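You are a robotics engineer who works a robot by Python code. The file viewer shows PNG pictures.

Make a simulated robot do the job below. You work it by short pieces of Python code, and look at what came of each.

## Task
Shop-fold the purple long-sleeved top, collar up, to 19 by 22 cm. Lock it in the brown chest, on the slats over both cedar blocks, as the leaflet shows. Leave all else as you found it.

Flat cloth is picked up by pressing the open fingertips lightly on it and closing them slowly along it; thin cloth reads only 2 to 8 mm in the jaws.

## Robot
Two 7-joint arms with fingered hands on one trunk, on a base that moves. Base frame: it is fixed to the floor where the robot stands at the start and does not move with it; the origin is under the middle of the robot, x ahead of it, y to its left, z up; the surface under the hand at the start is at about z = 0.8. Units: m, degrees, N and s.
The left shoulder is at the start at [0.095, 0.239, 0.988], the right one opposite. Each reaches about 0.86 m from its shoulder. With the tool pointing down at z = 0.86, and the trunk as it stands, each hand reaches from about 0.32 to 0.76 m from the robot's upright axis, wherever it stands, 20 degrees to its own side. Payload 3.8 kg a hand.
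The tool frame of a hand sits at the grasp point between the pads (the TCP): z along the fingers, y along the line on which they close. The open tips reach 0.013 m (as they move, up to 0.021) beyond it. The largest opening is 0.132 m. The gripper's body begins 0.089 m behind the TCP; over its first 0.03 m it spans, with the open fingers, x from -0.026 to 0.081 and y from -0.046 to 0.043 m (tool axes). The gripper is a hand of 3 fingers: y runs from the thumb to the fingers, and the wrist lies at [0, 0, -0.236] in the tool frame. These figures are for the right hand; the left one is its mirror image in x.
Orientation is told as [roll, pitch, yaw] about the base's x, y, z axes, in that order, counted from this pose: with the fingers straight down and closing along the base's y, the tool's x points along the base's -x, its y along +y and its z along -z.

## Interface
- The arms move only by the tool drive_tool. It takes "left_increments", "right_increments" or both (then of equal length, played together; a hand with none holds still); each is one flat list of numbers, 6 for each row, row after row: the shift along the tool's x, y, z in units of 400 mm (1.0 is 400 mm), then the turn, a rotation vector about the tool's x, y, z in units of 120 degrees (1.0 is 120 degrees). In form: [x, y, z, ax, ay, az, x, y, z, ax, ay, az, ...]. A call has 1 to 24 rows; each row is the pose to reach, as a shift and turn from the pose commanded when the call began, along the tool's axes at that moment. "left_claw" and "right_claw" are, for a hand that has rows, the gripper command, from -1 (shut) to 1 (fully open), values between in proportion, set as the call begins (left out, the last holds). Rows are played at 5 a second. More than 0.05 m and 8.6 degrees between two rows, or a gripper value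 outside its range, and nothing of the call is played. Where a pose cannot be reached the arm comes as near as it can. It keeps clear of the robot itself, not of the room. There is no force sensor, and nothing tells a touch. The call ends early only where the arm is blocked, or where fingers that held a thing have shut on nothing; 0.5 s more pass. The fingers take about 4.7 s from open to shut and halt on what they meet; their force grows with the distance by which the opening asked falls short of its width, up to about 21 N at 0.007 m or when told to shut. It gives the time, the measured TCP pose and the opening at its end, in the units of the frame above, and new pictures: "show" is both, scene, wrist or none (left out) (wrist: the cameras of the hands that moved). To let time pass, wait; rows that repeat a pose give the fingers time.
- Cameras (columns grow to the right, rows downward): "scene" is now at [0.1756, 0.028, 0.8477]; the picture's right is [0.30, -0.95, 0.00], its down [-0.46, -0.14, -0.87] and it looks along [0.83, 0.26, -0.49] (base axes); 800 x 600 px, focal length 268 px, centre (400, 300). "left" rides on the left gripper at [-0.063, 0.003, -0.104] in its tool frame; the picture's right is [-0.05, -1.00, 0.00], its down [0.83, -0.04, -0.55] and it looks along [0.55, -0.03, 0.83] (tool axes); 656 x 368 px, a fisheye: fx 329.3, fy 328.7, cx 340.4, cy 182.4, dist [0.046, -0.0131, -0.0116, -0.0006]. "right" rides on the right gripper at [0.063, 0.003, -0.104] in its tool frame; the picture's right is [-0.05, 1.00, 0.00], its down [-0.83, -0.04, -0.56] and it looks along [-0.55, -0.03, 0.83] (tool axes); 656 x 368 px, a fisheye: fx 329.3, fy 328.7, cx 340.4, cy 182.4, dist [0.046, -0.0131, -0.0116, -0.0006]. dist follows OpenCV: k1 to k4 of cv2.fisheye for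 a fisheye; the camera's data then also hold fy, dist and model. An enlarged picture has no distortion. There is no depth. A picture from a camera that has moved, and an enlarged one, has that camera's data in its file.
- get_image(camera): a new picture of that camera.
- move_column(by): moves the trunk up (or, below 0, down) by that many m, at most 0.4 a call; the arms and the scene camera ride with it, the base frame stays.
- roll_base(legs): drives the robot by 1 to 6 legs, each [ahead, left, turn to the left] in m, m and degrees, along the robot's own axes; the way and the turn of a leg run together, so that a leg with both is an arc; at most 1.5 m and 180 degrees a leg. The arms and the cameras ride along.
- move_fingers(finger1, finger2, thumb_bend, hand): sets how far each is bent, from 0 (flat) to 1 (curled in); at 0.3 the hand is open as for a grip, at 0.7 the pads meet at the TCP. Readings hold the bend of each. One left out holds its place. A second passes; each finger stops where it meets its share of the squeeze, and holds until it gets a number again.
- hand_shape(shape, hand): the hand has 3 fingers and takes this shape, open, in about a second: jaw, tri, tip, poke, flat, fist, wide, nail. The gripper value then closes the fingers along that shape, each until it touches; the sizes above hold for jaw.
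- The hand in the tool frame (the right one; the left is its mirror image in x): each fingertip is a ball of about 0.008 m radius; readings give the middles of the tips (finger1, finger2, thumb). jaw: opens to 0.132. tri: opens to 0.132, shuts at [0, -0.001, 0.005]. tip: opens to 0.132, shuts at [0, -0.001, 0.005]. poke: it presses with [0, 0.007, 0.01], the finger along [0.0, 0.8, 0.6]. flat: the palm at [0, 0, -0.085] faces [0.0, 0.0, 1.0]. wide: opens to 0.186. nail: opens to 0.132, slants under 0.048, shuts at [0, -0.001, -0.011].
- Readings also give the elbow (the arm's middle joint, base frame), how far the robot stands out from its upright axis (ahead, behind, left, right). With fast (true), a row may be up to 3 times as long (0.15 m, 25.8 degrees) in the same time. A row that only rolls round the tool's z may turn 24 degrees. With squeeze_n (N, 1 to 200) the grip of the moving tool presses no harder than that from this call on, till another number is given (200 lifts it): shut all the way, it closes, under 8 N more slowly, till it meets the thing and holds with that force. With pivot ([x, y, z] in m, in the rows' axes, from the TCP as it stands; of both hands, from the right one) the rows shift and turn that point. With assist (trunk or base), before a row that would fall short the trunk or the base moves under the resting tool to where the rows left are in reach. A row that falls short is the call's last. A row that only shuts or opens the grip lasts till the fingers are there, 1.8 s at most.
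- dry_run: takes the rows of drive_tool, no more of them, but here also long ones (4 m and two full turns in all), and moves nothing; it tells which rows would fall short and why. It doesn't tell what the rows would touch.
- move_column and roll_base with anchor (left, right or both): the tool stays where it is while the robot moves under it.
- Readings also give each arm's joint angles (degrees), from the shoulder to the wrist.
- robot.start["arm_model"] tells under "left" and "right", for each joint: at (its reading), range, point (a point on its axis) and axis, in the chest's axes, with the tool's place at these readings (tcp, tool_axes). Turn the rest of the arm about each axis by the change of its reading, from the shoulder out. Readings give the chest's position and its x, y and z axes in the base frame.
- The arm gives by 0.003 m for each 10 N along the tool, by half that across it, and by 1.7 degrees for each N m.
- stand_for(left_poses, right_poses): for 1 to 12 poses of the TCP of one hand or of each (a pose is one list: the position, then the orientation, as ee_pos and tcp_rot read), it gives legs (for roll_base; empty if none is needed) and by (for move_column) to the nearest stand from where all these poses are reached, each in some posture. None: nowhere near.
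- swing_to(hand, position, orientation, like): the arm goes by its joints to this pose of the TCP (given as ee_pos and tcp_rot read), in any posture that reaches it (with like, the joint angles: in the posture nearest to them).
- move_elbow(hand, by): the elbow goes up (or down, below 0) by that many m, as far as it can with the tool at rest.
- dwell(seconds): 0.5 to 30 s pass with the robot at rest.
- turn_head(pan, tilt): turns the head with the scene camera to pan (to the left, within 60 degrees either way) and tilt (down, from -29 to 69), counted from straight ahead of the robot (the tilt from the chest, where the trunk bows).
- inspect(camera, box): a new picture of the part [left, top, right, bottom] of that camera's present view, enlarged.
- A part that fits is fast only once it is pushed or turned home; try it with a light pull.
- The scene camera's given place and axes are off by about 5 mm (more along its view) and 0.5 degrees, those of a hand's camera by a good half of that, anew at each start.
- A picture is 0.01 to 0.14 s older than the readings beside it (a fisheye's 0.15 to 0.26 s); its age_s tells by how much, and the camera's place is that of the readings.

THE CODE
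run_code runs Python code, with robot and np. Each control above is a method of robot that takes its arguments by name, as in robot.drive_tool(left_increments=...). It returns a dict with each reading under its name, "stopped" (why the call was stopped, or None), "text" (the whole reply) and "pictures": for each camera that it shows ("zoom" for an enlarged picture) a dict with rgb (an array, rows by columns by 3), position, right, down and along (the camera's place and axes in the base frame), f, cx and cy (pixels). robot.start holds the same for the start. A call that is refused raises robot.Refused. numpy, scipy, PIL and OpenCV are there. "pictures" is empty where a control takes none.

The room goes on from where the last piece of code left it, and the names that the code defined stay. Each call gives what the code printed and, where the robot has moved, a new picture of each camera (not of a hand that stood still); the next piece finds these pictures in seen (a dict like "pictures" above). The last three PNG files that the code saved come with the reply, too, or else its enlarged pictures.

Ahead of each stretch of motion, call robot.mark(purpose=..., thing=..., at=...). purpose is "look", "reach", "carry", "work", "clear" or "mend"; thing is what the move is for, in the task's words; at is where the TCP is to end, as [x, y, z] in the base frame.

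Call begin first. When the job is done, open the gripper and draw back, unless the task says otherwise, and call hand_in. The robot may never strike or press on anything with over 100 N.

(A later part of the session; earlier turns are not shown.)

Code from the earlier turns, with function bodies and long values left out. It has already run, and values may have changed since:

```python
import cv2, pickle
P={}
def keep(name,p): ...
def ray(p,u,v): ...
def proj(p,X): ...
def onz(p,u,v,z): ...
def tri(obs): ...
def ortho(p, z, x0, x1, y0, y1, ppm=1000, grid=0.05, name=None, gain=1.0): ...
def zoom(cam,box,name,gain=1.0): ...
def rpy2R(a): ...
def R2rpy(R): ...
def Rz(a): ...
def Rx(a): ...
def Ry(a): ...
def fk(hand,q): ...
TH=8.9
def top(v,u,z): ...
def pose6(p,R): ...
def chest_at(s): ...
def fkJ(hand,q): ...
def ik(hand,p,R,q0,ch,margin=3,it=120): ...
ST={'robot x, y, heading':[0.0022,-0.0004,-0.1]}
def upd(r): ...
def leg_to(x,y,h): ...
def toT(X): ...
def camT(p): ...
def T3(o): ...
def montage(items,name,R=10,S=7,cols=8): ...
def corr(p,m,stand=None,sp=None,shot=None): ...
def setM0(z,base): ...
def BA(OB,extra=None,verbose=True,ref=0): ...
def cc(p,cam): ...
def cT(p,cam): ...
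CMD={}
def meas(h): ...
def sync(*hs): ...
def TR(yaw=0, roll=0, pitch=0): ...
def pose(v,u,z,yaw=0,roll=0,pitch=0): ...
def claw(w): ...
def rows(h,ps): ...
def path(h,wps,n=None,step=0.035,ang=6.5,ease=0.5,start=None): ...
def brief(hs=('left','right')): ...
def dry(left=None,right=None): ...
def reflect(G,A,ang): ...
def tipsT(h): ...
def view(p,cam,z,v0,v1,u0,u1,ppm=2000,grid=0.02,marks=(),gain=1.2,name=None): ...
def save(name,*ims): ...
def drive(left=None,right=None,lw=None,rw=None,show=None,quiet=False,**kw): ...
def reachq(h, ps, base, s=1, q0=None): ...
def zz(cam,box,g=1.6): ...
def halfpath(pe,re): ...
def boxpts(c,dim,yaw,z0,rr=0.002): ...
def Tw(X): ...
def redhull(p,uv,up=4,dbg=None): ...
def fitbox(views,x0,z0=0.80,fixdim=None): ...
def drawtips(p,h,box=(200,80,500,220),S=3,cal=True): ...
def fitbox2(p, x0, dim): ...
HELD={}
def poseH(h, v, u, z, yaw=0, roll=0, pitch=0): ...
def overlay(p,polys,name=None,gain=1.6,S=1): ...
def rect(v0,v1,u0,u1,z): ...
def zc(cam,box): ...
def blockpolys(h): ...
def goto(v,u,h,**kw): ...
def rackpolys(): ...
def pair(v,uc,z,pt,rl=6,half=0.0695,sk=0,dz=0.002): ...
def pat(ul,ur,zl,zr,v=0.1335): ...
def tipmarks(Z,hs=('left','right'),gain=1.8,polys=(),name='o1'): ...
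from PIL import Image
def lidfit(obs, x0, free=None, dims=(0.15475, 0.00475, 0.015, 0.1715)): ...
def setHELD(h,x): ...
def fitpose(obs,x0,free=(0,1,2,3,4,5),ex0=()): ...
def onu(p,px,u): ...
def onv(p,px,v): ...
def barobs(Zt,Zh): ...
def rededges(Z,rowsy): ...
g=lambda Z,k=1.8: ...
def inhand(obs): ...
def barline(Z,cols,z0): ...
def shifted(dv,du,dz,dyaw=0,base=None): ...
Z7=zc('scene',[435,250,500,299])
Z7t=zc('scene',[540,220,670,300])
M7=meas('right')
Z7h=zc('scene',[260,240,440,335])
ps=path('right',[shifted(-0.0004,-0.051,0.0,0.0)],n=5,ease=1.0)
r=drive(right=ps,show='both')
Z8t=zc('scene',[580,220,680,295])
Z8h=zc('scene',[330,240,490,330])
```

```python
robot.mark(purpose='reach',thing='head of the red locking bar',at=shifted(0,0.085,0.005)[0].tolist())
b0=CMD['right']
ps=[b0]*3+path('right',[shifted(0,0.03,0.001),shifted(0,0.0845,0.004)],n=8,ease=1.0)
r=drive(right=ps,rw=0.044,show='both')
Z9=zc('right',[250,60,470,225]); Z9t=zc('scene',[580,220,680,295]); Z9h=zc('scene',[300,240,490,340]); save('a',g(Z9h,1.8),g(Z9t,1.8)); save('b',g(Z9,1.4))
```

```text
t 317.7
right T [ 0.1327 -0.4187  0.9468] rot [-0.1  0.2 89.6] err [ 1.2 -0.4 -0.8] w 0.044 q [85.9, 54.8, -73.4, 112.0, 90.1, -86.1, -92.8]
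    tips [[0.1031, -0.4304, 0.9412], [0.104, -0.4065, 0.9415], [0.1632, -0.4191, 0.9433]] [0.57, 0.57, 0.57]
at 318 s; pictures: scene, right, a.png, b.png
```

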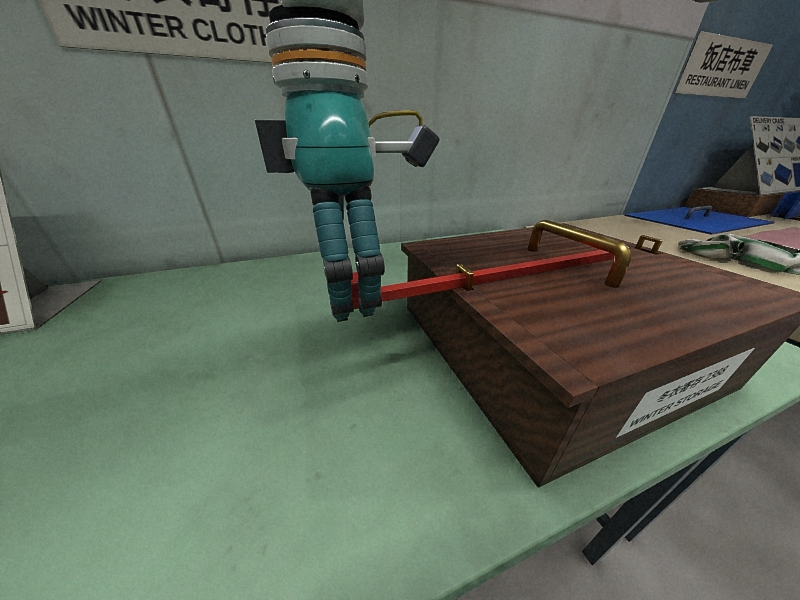

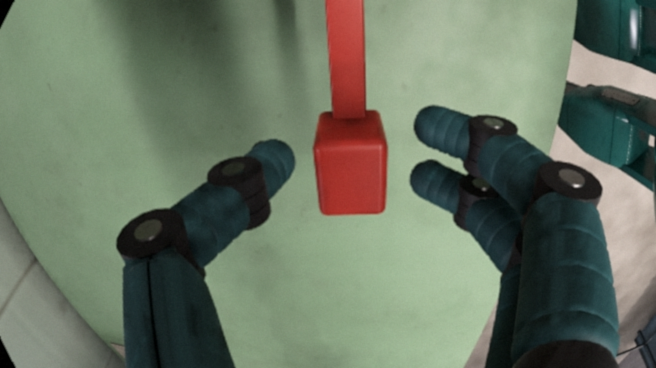

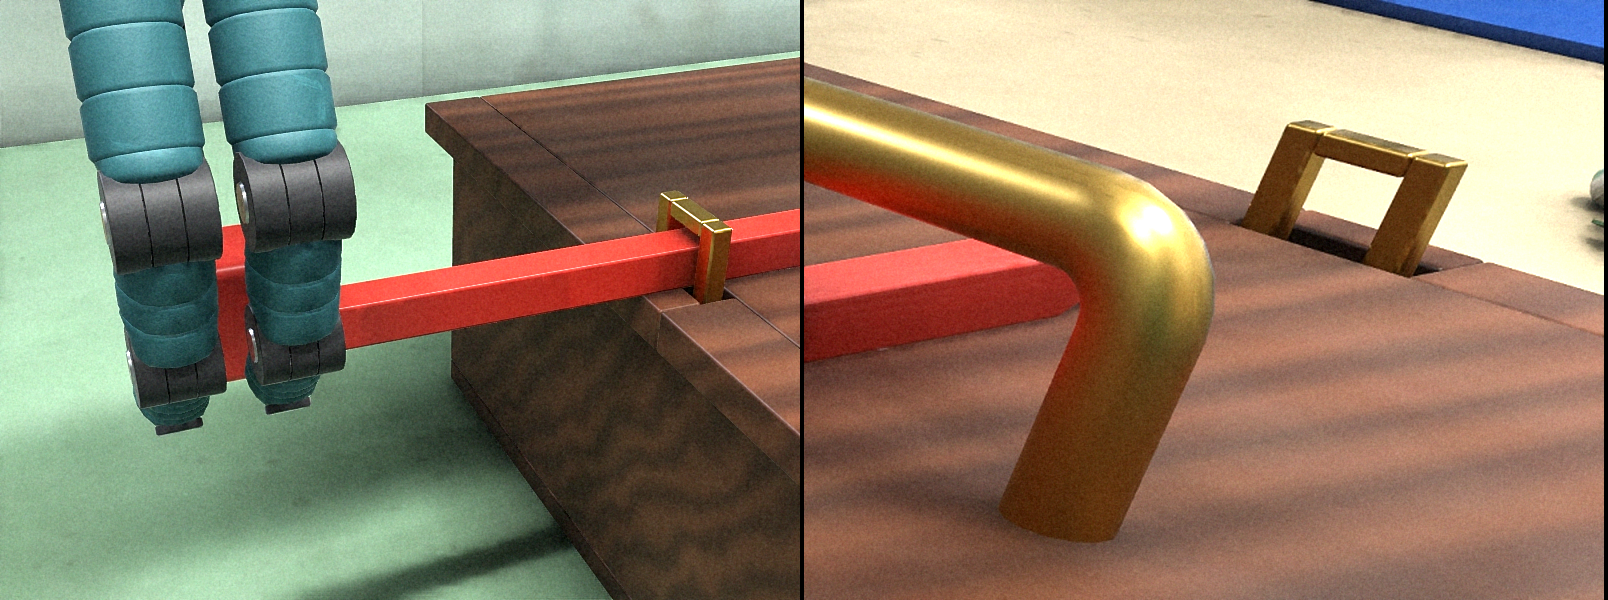

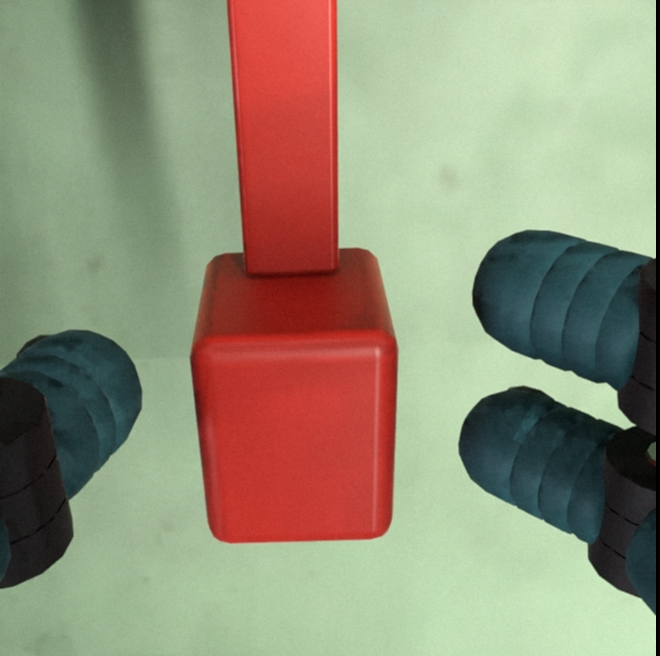

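```python
ob=[(Z9,lambda e:(-.0116,0,0),(373,248)),(Z9,lambda e:(.0116,0,0),(210,254)),(Z9,lambda e:(-.0116,0,e[0]),(401,340)),(Z9,lambda e:(.0116,0,e[0]),(189,346)),(Z9,lambda e:(-.0116,e[1],e[0]),(393,539)),(Z9,lambda e:(.0116,e[1],e[0]),(210,544)),
(Z9,(-.006,0,.0118),(339,272)),(Z9,(.006,0,.0118),(245,275))]
xh,eh,f=fitpose(ob,[.134,-.43,.928,0,0,0],free=(0,1,2,3),ex0=(.028,.03)); print(xh.round(4),eh.round(4),f.round(1))
p_,R_=meas('right')
for t_,px in zip(ST['right_fingertips'],[(535,293),(515,447),(80,392)]):
    X=p_+R_@np.array(t_); print(toT(X).round(4), np.ravel(proj(Z9,X)).round(1), toT(onz(Z9,*px,X[2])).round(4))
for y,xa,xb_ in rededges(Z9,[10,120,240]):
    A_=toT(onz(Z9,xa,y,xh[2]+.011));B_=toT(onz(Z9,xb_,y,xh[2]+.011)); print(((A_+B_)/2).round(4),np.linalg.norm(A_-B_).round(5))
print(barline(Z9t,[10,80,150],0.926).round(4),barline(Z9h,[360,450,600,780],0.926).round(4))
print('Rst',[toT(onz(Z9t,*px,0.9452)).round(4) for px in [(484,124),(507,119),(644,165),(664,161)]])
```

```text
[ 0.134  -0.4316  0.9275 -1.0863  0.      0.    ] [0.0303 0.0283] [ 1.3 -6.3 -2.3 -5.8 -1.3 -0.   2.5  1.4 -1.8 -0.2  0.8  0.1  0.1  4.6
  0.6  5.1]
[ 0.1031 -0.4304  0.9412] [538.3 279.7] [ 0.1033 -0.4286  0.9412]
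[ 0.104  -0.4065  0.9415] [514.9 440.4] [ 0.1039 -0.4054  0.9415]
[ 0.1632 -0.4191  0.9433] [ 79.1 389.8] [ 0.1631 -0.4188  0.9433]
[ 0.1337 -0.4628  0.9385] 0.01199
[ 0.1338 -0.4511  0.9385] 0.01194
[ 0.134  -0.4365  0.9385] 0.01194
[[-0.7171  0.128   0.1374  0.1327  0.0095]
 [-0.733   0.1282  0.1374  0.1328  0.0092]
 [-0.7484  0.1277  0.1373  0.1325  0.0096]] [[-0.4507  0.1308  0.1403  0.1356  0.0094]
 [-0.474   0.1304  0.14    0.1352  0.0097]
 [-0.5154  0.1297  0.1407  0.1352  0.011 ]
 [-0.5701  0.1291  0.139   0.1341  0.0099]]
Rst [array([ 0.1471, -0.8485,  0.9452]), array([ 0.1476, -0.8556,  0.9452]), array([ 0.1216, -0.8494,  0.9452]), array([ 0.1218, -0.855 ,  0.9452])]
at 318 s; pictures: none, as the robot has not moved
```

```python
q=shifted(0.0,0,0.0008,0.25)
r=drive(right=[q]*6,rw=0.0,squeeze_n=12,show='both')
Z10t=zc('scene',[580,220,680,295]); Z10h=zc('scene',[400,240,540,320]); save('a',g(Z10h,1.8),g(Z10t,1.8))
print(barline(Z10t,[10,80,150],0.926).round(4),barline(Z10h,[20,150,280,480,600,780],0.926).round(4))
```

```text
t 319.4
right T [ 0.1323 -0.4192  0.9473] rot [-0.1  0.2 90.2] err [ 0.9 -0.9 -1.1] w 0.0203 q [85.8, 55.0, -73.4, 112.1, 90.1, -86.1, -93.3]
    tips [[0.1135, -0.4314, 0.9423], [0.1128, -0.4076, 0.9426], [0.1492, -0.4192, 0.9431]] [0.64, 0.64, 0.64]
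[[-0.7197  0.1301  0.1398  0.1349  0.0097]
 [-0.7357  0.1303  0.1401  0.1352  0.0098]
 [-0.7521  0.1305  0.1525  0.1415  0.0219]] [[-0.47    0.1299  0.1401  0.135   0.0102]
 [-0.4959  0.1297  0.1411  0.1354  0.0114]
 [-0.5234  0.1298  0.1402  0.135   0.0104]
 [-0.5688  0.1298  0.14    0.1349  0.0102]
 [-0.5981  0.1299  0.1402  0.135   0.0103]
 [-0.6451  0.1298  0.1402  0.135   0.0103]]
at 319 s; pictures: scene, right, a.png
```

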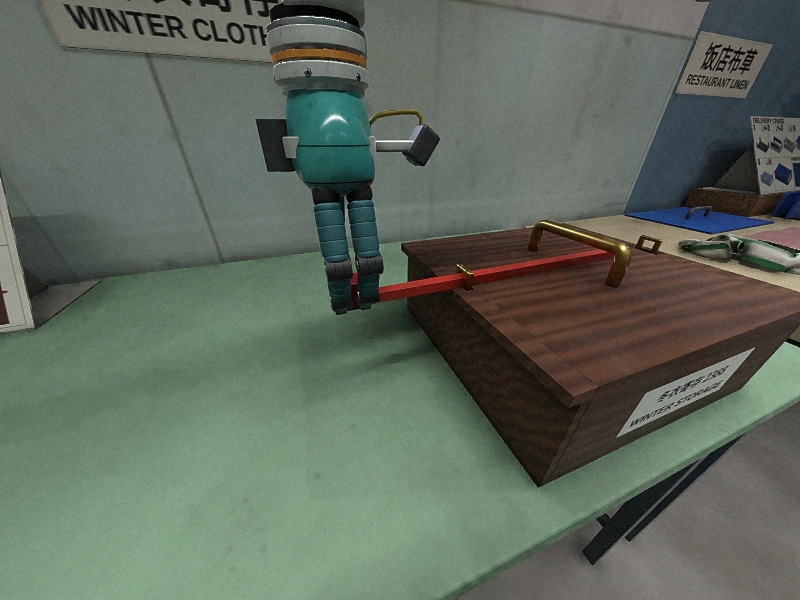

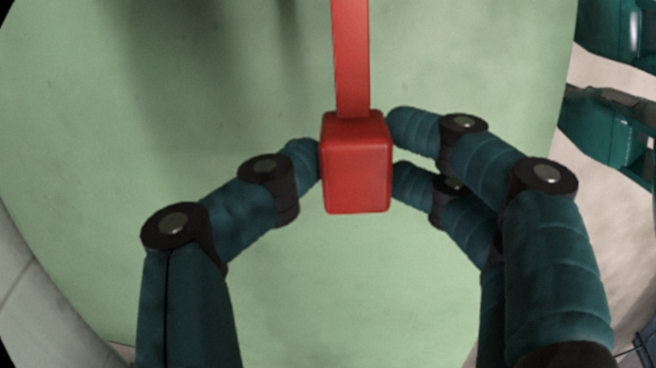

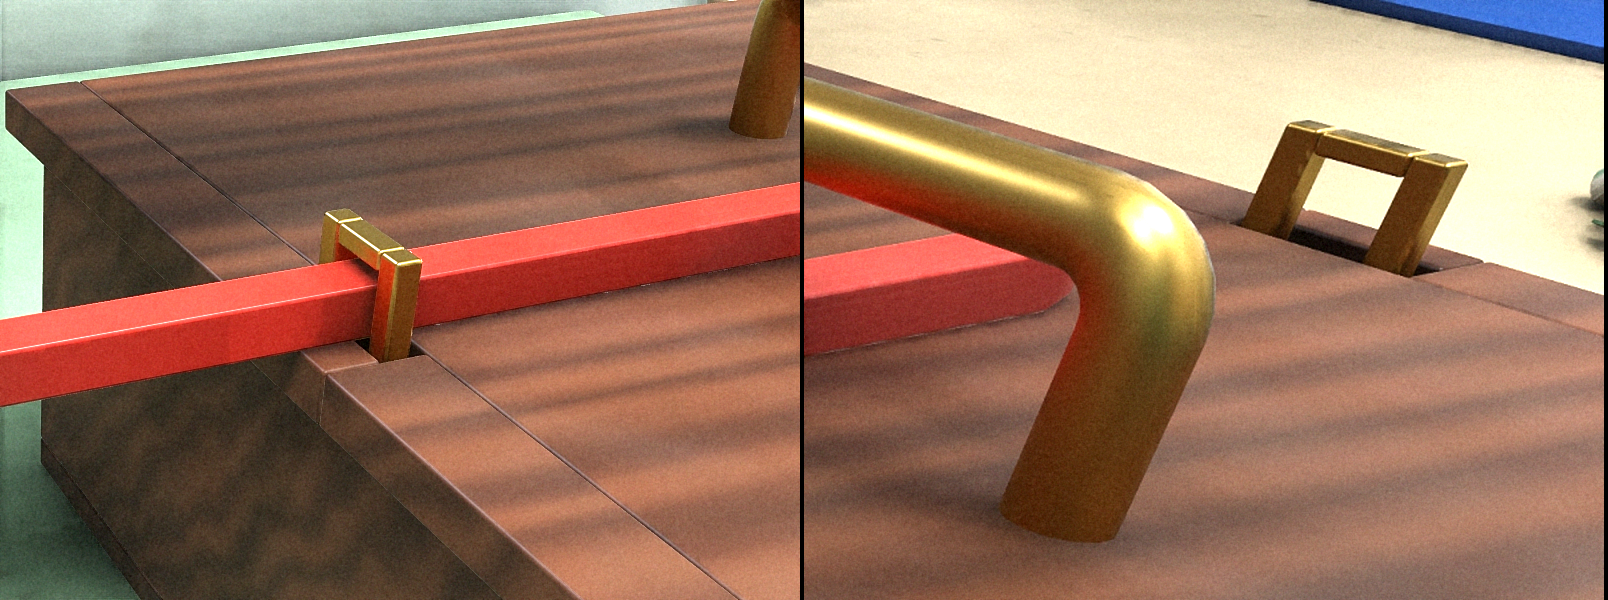

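```python
robot.mark(purpose='work',thing='red locking bar',at=shifted(0,-0.108,0.001)[0].tolist())
ps=path('right',[shifted(-0.0001,-0.015,0.0007),shifted(-0.0004,-0.061,0.001)],n=6,ease=0.8)
r=drive(right=ps,show='both')
Z11t=zc('scene',[610,225,674,273]); Z11h=zc('scene',[380,240,520,320]); save('a',g(Z11h,1.8),g(Z11t,1.8))
print(barline(Z11h,[400,450,650,780],0.926).round(4))
```

```text
t 321.0
right T [ 0.1317 -0.4793  0.9483] rot [-0.2  0.2 90.2] err [ 0.6 -0.1 -1.1] w 0.0211 q [82.4, 65.5, -71.9, 118.0, 90.6, -85.0, -98.2]
    tips [[0.1129, -0.4916, 0.9433], [0.1134, -0.4675, 0.9436], [0.1504, -0.4792, 0.9439]] [0.64, 0.64, 0.64]
[[-0.5258  0.1315  0.1422  0.1368  0.0106]
 [-0.5365  0.131   0.1482  0.1396  0.0172]
 [-0.5838  0.1318  0.1418  0.1368  0.01  ]
 [-0.6164  0.1316  0.1417  0.1367  0.0101]]
at 321 s; pictures: scene, right, a.png
```

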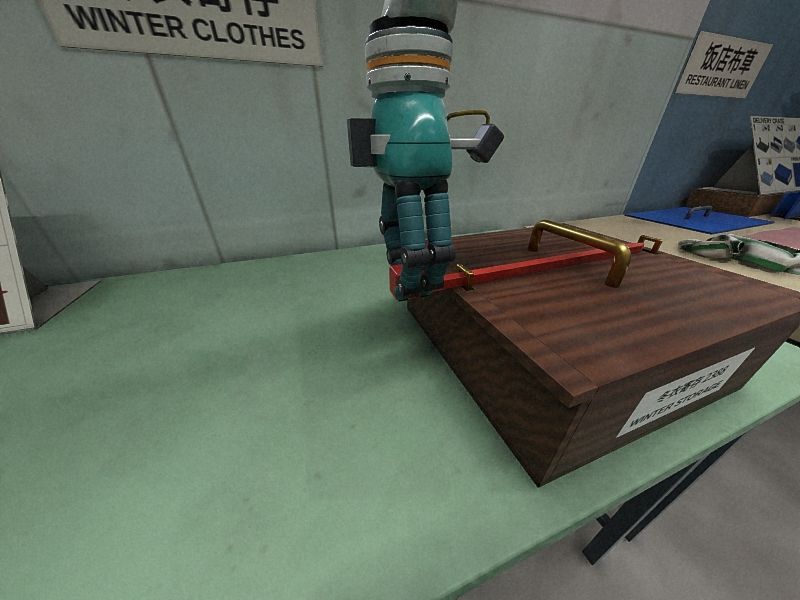

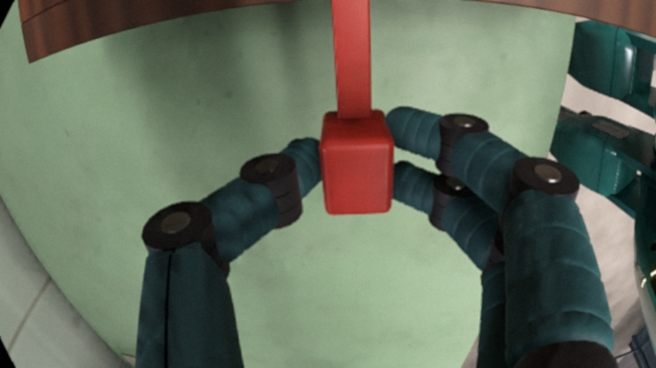

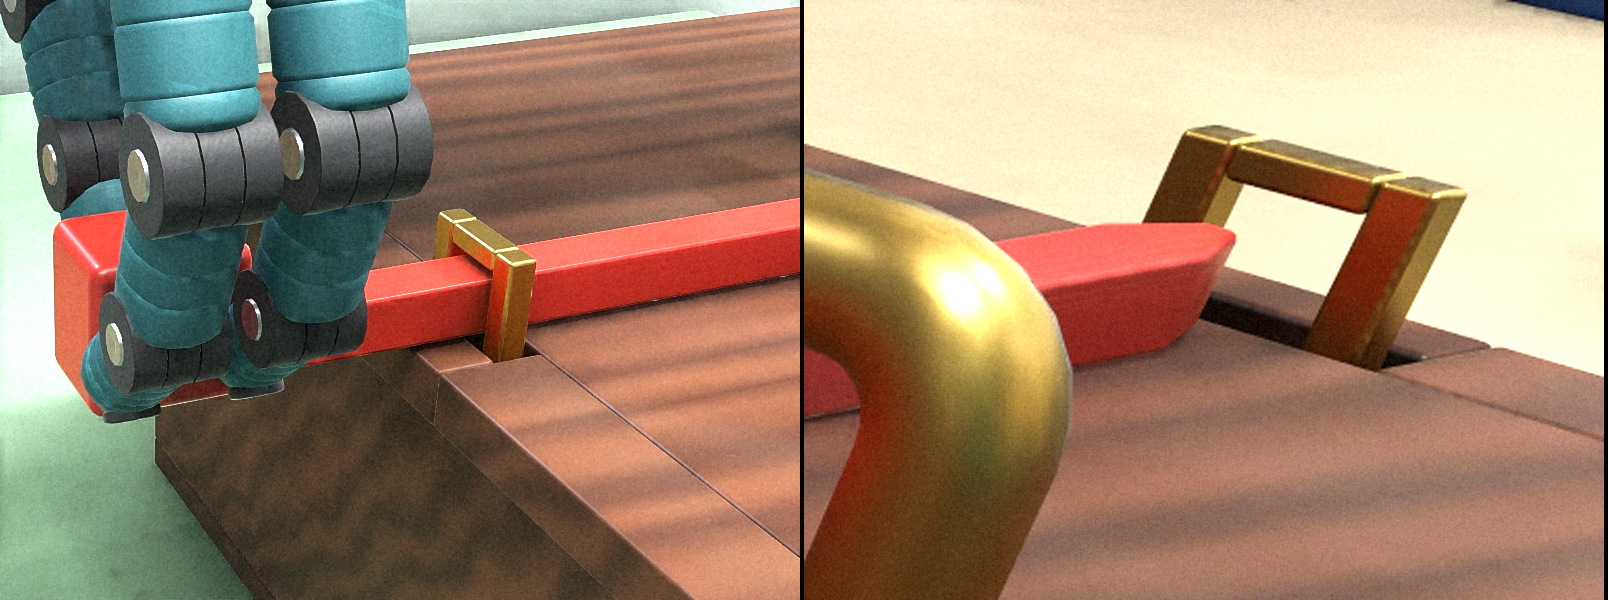

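```python
for z in (0.926,0.927,0.928):
    print(z,'tipb',toT(onz(Z11t,393,322,z)).round(4),'tipt',toT(onz(Z11t,434,234,z+.0115)).round(4),toT(onz(Z11t,404,222,z+.0115)).round(4),'sh',toT(onz(Z11t,355,349,z)).round(4))
print('Rst',[toT(onz(Z11t,*px,0.9452)).round(4) for px in [(385,131),(421,124),(430,146),(570,184),(634,198),(665,191)]])
print('slot',toT(onz(Z11t,575,372,0.9258)).round(4))
Zw=zc('right',[250,0,470,225]); save('b',g(Zw,1.4))
```

```text
0.926 tipb [ 0.1357 -0.8455  0.926 ] tipt [ 0.1343 -0.8425  0.9375] [ 0.1383 -0.8438  0.9375] sh [ 0.1314 -0.8321  0.926 ]
0.927 tipb [ 0.1341 -0.8422  0.927 ] tipt [ 0.1325 -0.839   0.9385] [ 0.1365 -0.8402  0.9385] sh [ 0.1298 -0.829   0.927 ]
0.928 tipb [ 0.1324 -0.8389  0.928 ] tipt [ 0.1308 -0.8354  0.9395] [ 0.1347 -0.8367  0.9395] sh [ 0.1282 -0.8258  0.928 ]
Rst [array([ 0.1469, -0.849 ,  0.9452]), array([ 0.1473, -0.8557,  0.9452]), array([ 0.1413, -0.8477,  0.9452]), array([ 0.1265, -0.8474,  0.9452]), array([ 0.1208, -0.8486,  0.9452]), array([ 0.1211, -0.8545,  0.9452])]
slot [ 0.1181 -0.8482  0.9258]
at 321 s; pictures: b.png
```

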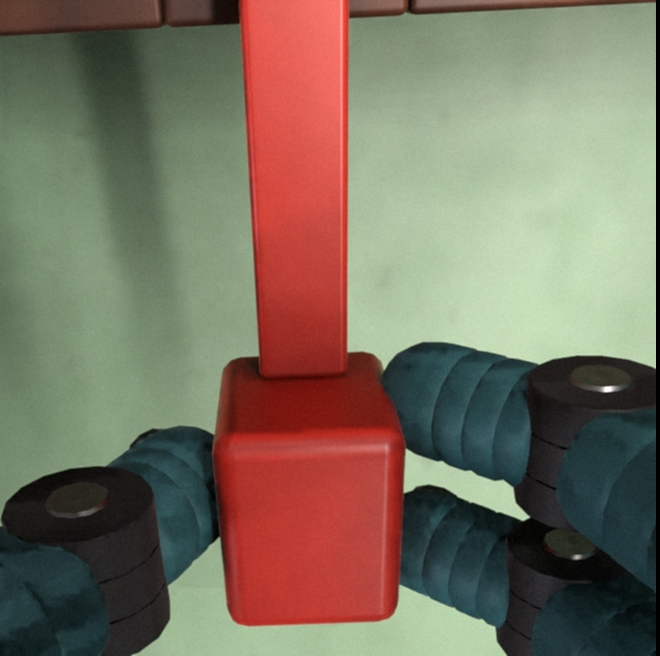

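```python
e_=toT(onz(Zw,295,20,0.9275)); r_=toT(onz(Zw,303,377,0.9275+0.0128)); print(e_.round(4),r_.round(4))
way=(r_[1]-e_[1])+0.0135; print('way',way)
ps=path('right',[shifted(0.0001,-0.02,0.0),shifted(0.0,-(way-0.004),0.0)],n=8,ease=0.8)
r=drive(right=ps,show='both')
Z12t=zc('scene',[615,220,695,280]); Z12h=zc('scene',[400,240,520,320]); save('a',g(Z12h,1.8),g(Z12t,1.8))
Zw=zc('right',[250,30,470,225]); save('b',g(Zw,1.4))
```

```text
[ 0.1311 -0.5345  0.9275] [ 0.1316 -0.4926  0.9403]
way 0.055339019506622275
t 323.0
right T [ 0.1319 -0.5312  0.9484] rot [-0.2  0.3 90.2] err [ 0.8 -0.7 -1. ] w 0.0211 q [79.1, 74.4, -70.8, 121.1, 91.3, -83.4, -104.3]
    tips [[0.113, -0.5435, 0.9434], [0.1135, -0.5194, 0.9437], [0.1506, -0.5312, 0.944]] [0.64, 0.64, 0.64]
at 323 s; pictures: scene, right, a.png, b.png
```

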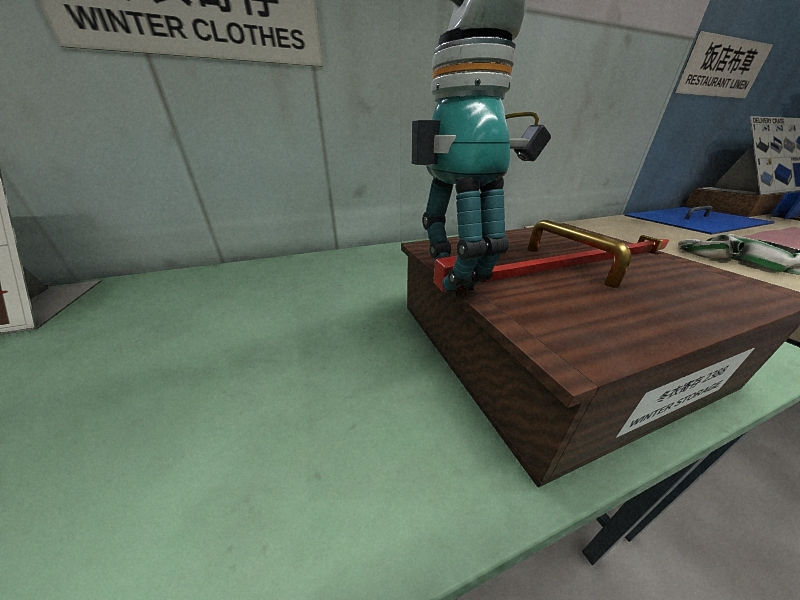

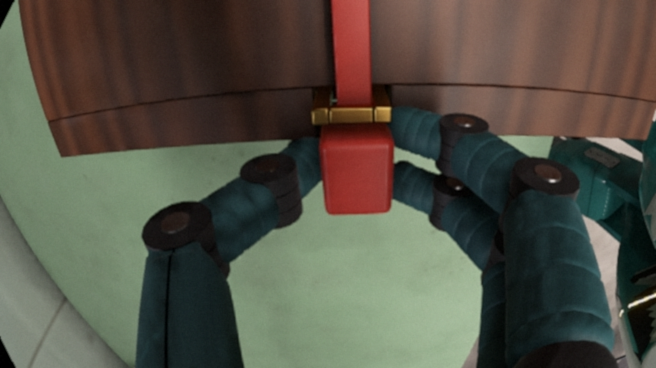

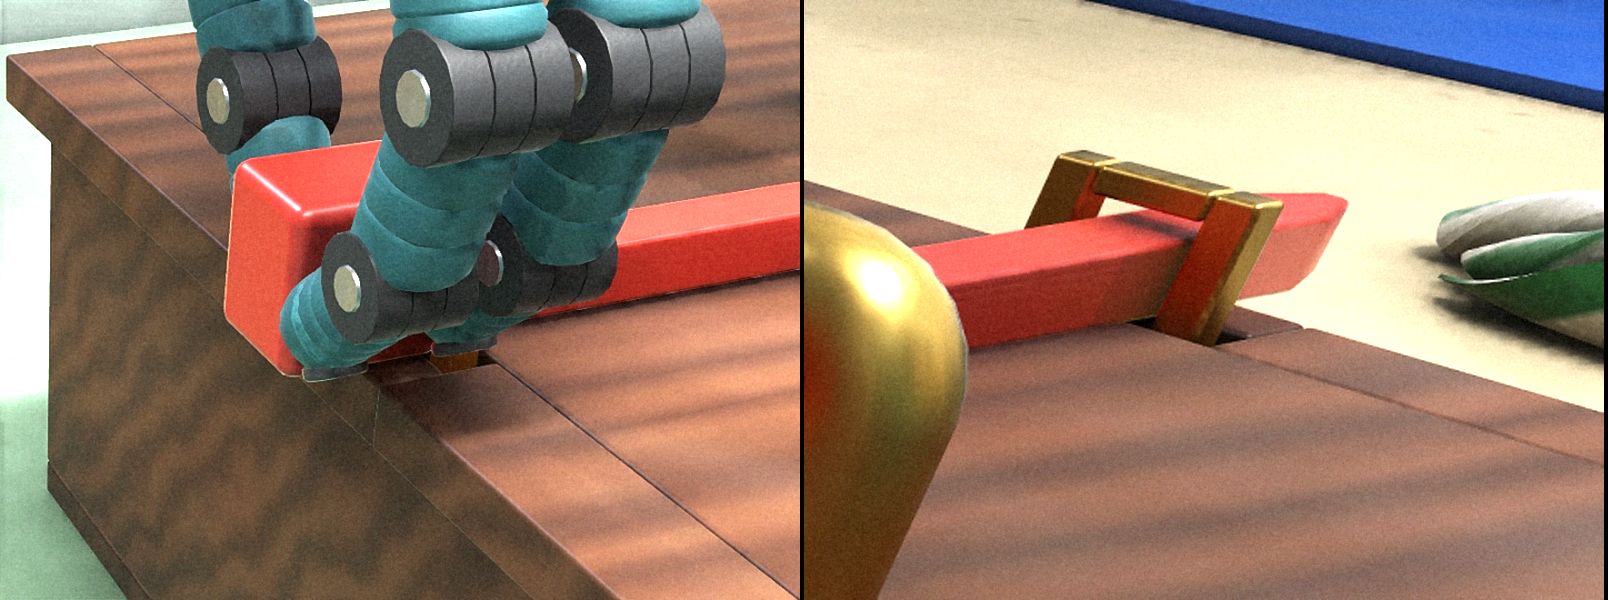

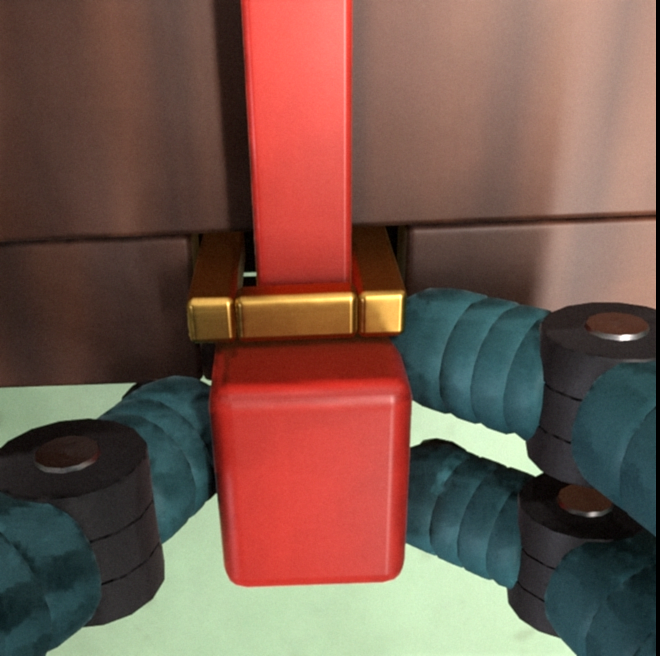

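```python
s_=toT(onz(Zw,297,340,0.9275+0.0194)); s2=toT(onz(Zw,297,289,0.9275+0.0194)); print(s_.round(4),s2.round(4),'root',round(r_[1]-(0.5312-0.4793),4), 'lid edge',toT(onz(Zw,60,385,0.9275)).round(4))
print('tip',toT(onz(Z12t,510,273,0.927)).round(4),toT(onz(Z12t,543,202,0.9385)).round(4))
```

```text
[ 0.1327 -0.5454  0.9469] [ 0.1325 -0.5521  0.9469] root -0.5445 lid edge [ 0.1693 -0.5314  0.9275]
tip [ 0.131 -0.892  0.927] [ 0.1303 -0.8893  0.9385]
at 323 s; pictures: none, as the robot has not moved
```

```python
b0=CMD['right']
end=pose(0.085,-0.40,1.06,60)
robot.mark(purpose='clear',thing='red locking bar',at=end[0].tolist())
ps=[b0]*4+path('right',[shifted(0,0.003,0.03),shifted(-0.005,0.02,0.075,-4),end],n=13,ease=1.0)
print(np.round([toT(p[0]) for p in ps],3)[3:])
dry(right=ps)
r=drive(right=ps,rw=0.075,squeeze_n=200,show='both')
```

```text
[[ 0.131 -0.53   0.949]
 [ 0.131 -0.53   0.958]
 [ 0.131 -0.529  0.969]
 [ 0.131 -0.527  0.982]
 [ 0.13  -0.522  1.002]
 [ 0.127 -0.513  1.021]
 [ 0.123 -0.501  1.032]
 [ 0.118 -0.486  1.042]
 [ 0.111 -0.469  1.049]
 [ 0.105 -0.451  1.054]
 [ 0.098 -0.434  1.058]
 [ 0.093 -0.421  1.059]
 [ 0.089 -0.41   1.06 ]
 [ 0.085 -0.4    1.06 ]]
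every row is in reach
t 327.9
right T [ 0.0859 -0.4009  1.0589] rot [-0.1  0.1 59.8] err [ 1.  -0.7 -1.1] w 0.0745 q [99.2, 56.0, -68.8, 116.6, 105.0, -92.5, -55.2]
    tips [[0.0406, -0.3876, 1.054], [0.0525, -0.3681, 1.0541], [0.1258, -0.4241, 1.0552]] [0.47, 0.47, 0.48]
at 328 s; pictures: scene, right
```

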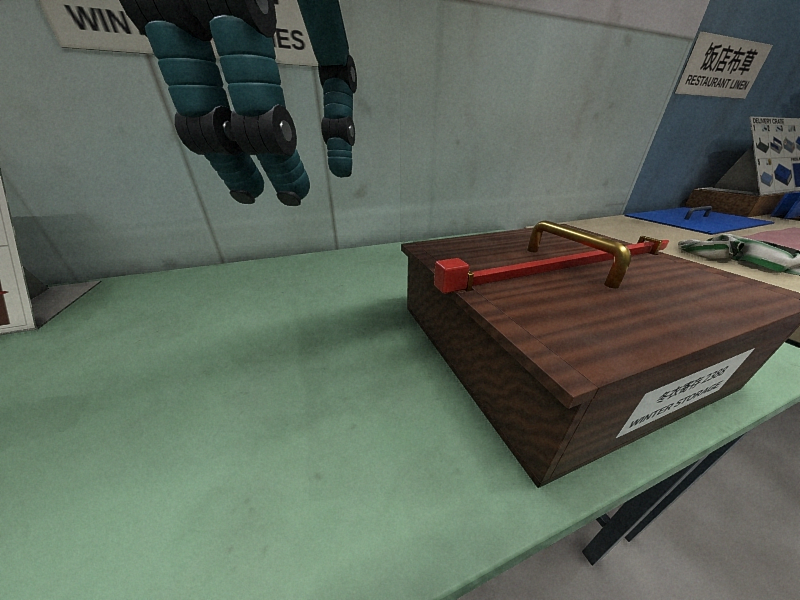

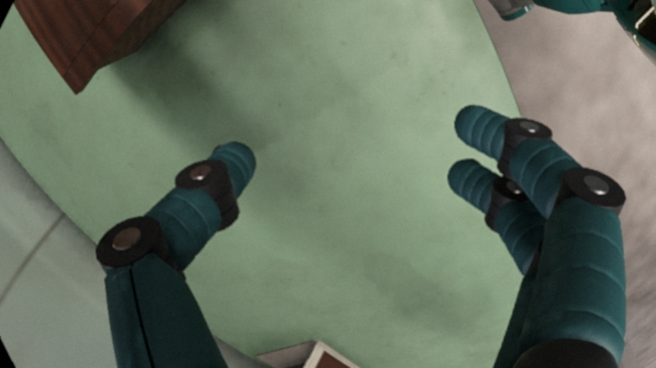

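```python
Za_=zc('scene',[420,205,690,330]); Zb_=zc('scene',[425,245,505,305]); Zc_=zc('scene',[615,220,695,280]); Zd_=zc('scene',[390,220,800,500])
save('a',g(Za_,1.6),g(Zd_,1.7)); save('b',g(Zb_,1.8),g(Zc_,1.8))
print('lid corner',toT(onz(cc(r['pictures']['scene'],'scene'),573.7,395.8,0.9258)).round(4))
print([ (k,P[k]['rgb'].shape) for k in ['z1','z2','z3','z4','z5','z6']])
Image.fromarray(np.vstack([np.hstack([cv2.resize(g(P[k],1.3),(533,400)) for k in ks]) for ks in (['z1','z2','z3'],['z4','z5','z6'])])).save('c.png')
```

```text
lid corner [-0.0238 -0.5292  0.9258]
[('z1', (600, 800, 3)), ('z2', (600, 800, 3)), ('z3', (600, 800, 3)), ('z4', (600, 800, 3)), ('z5', (656, 656, 3)), ('z6', (656, 656, 3))]
at 328 s; pictures: a.png, b.png, c.png
```

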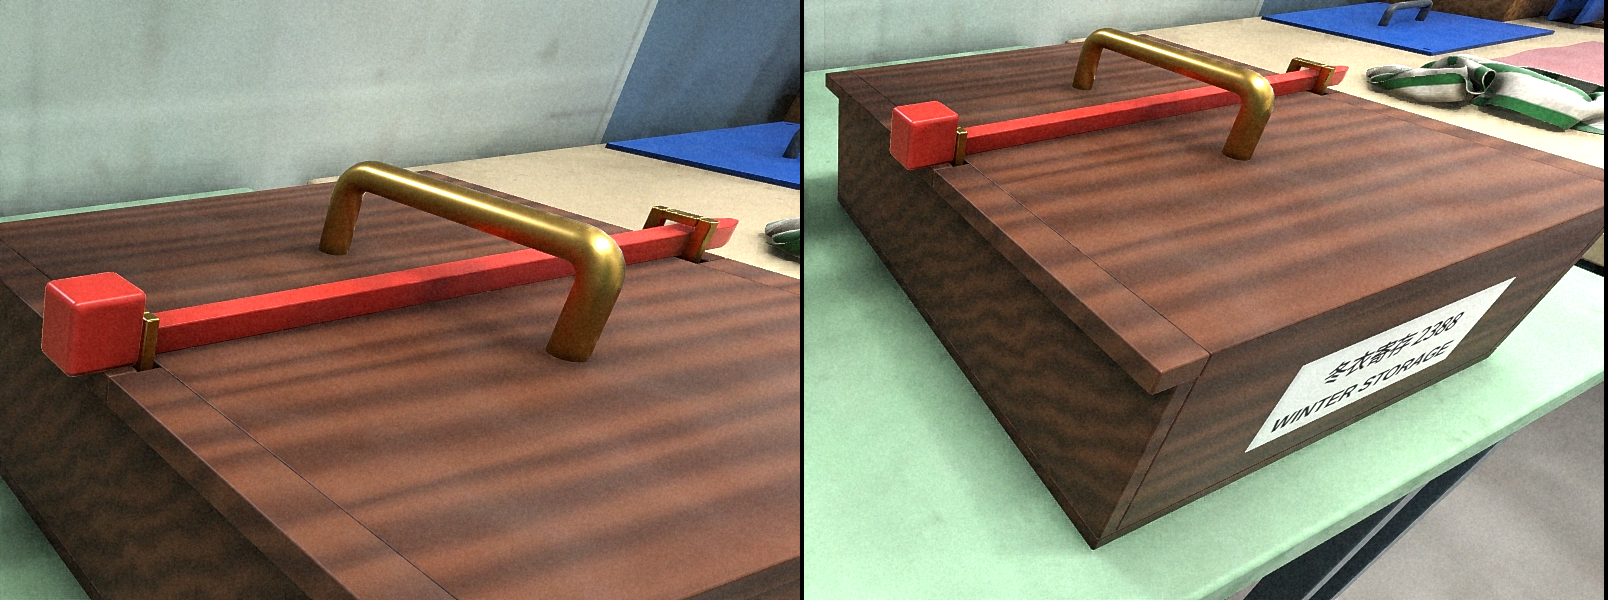

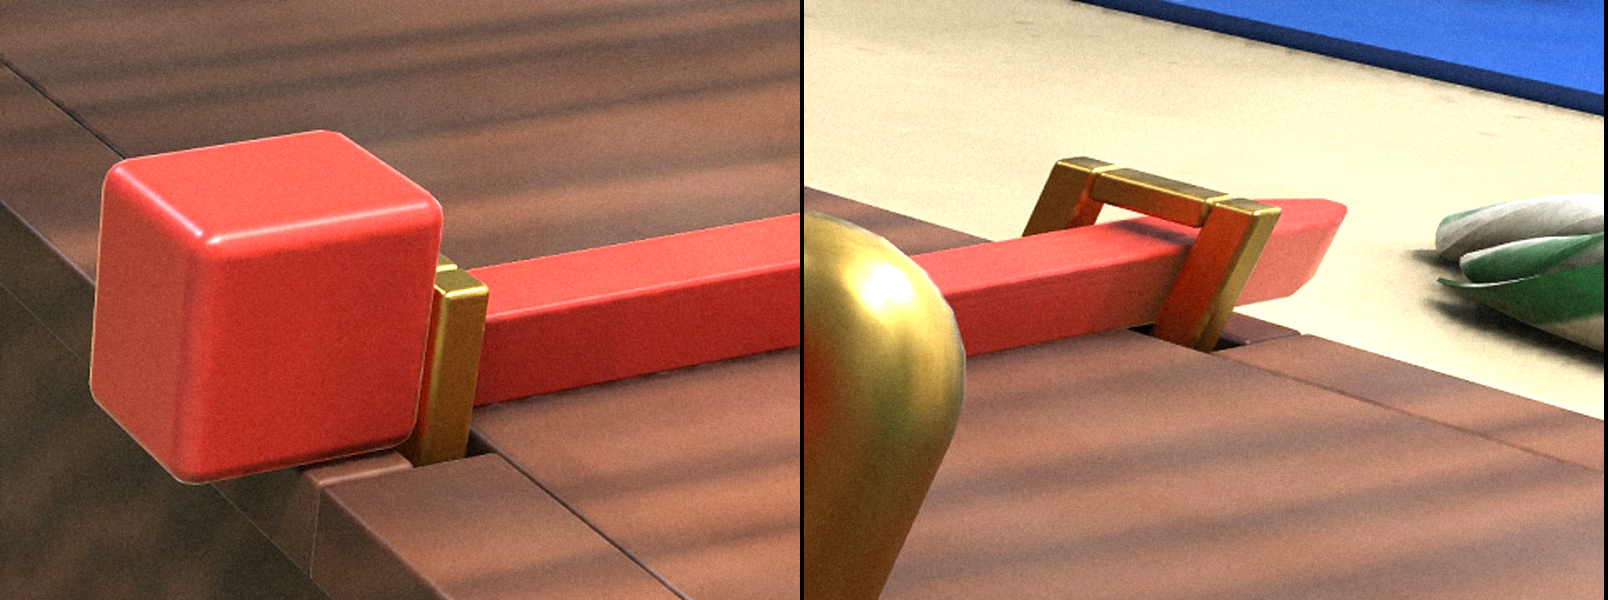

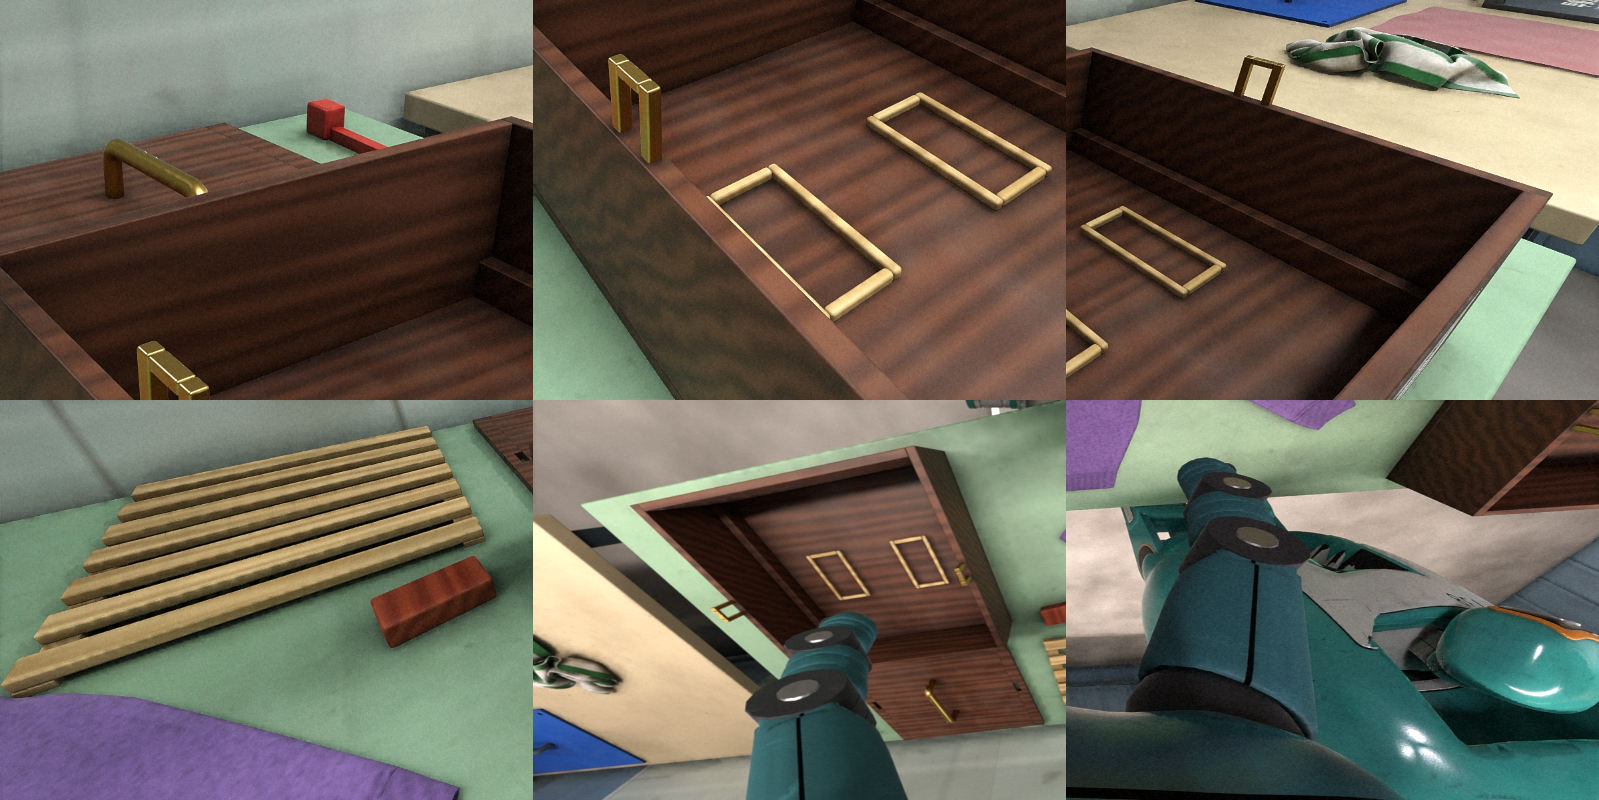

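Request:
hand_in()

```text
Handed in.
```

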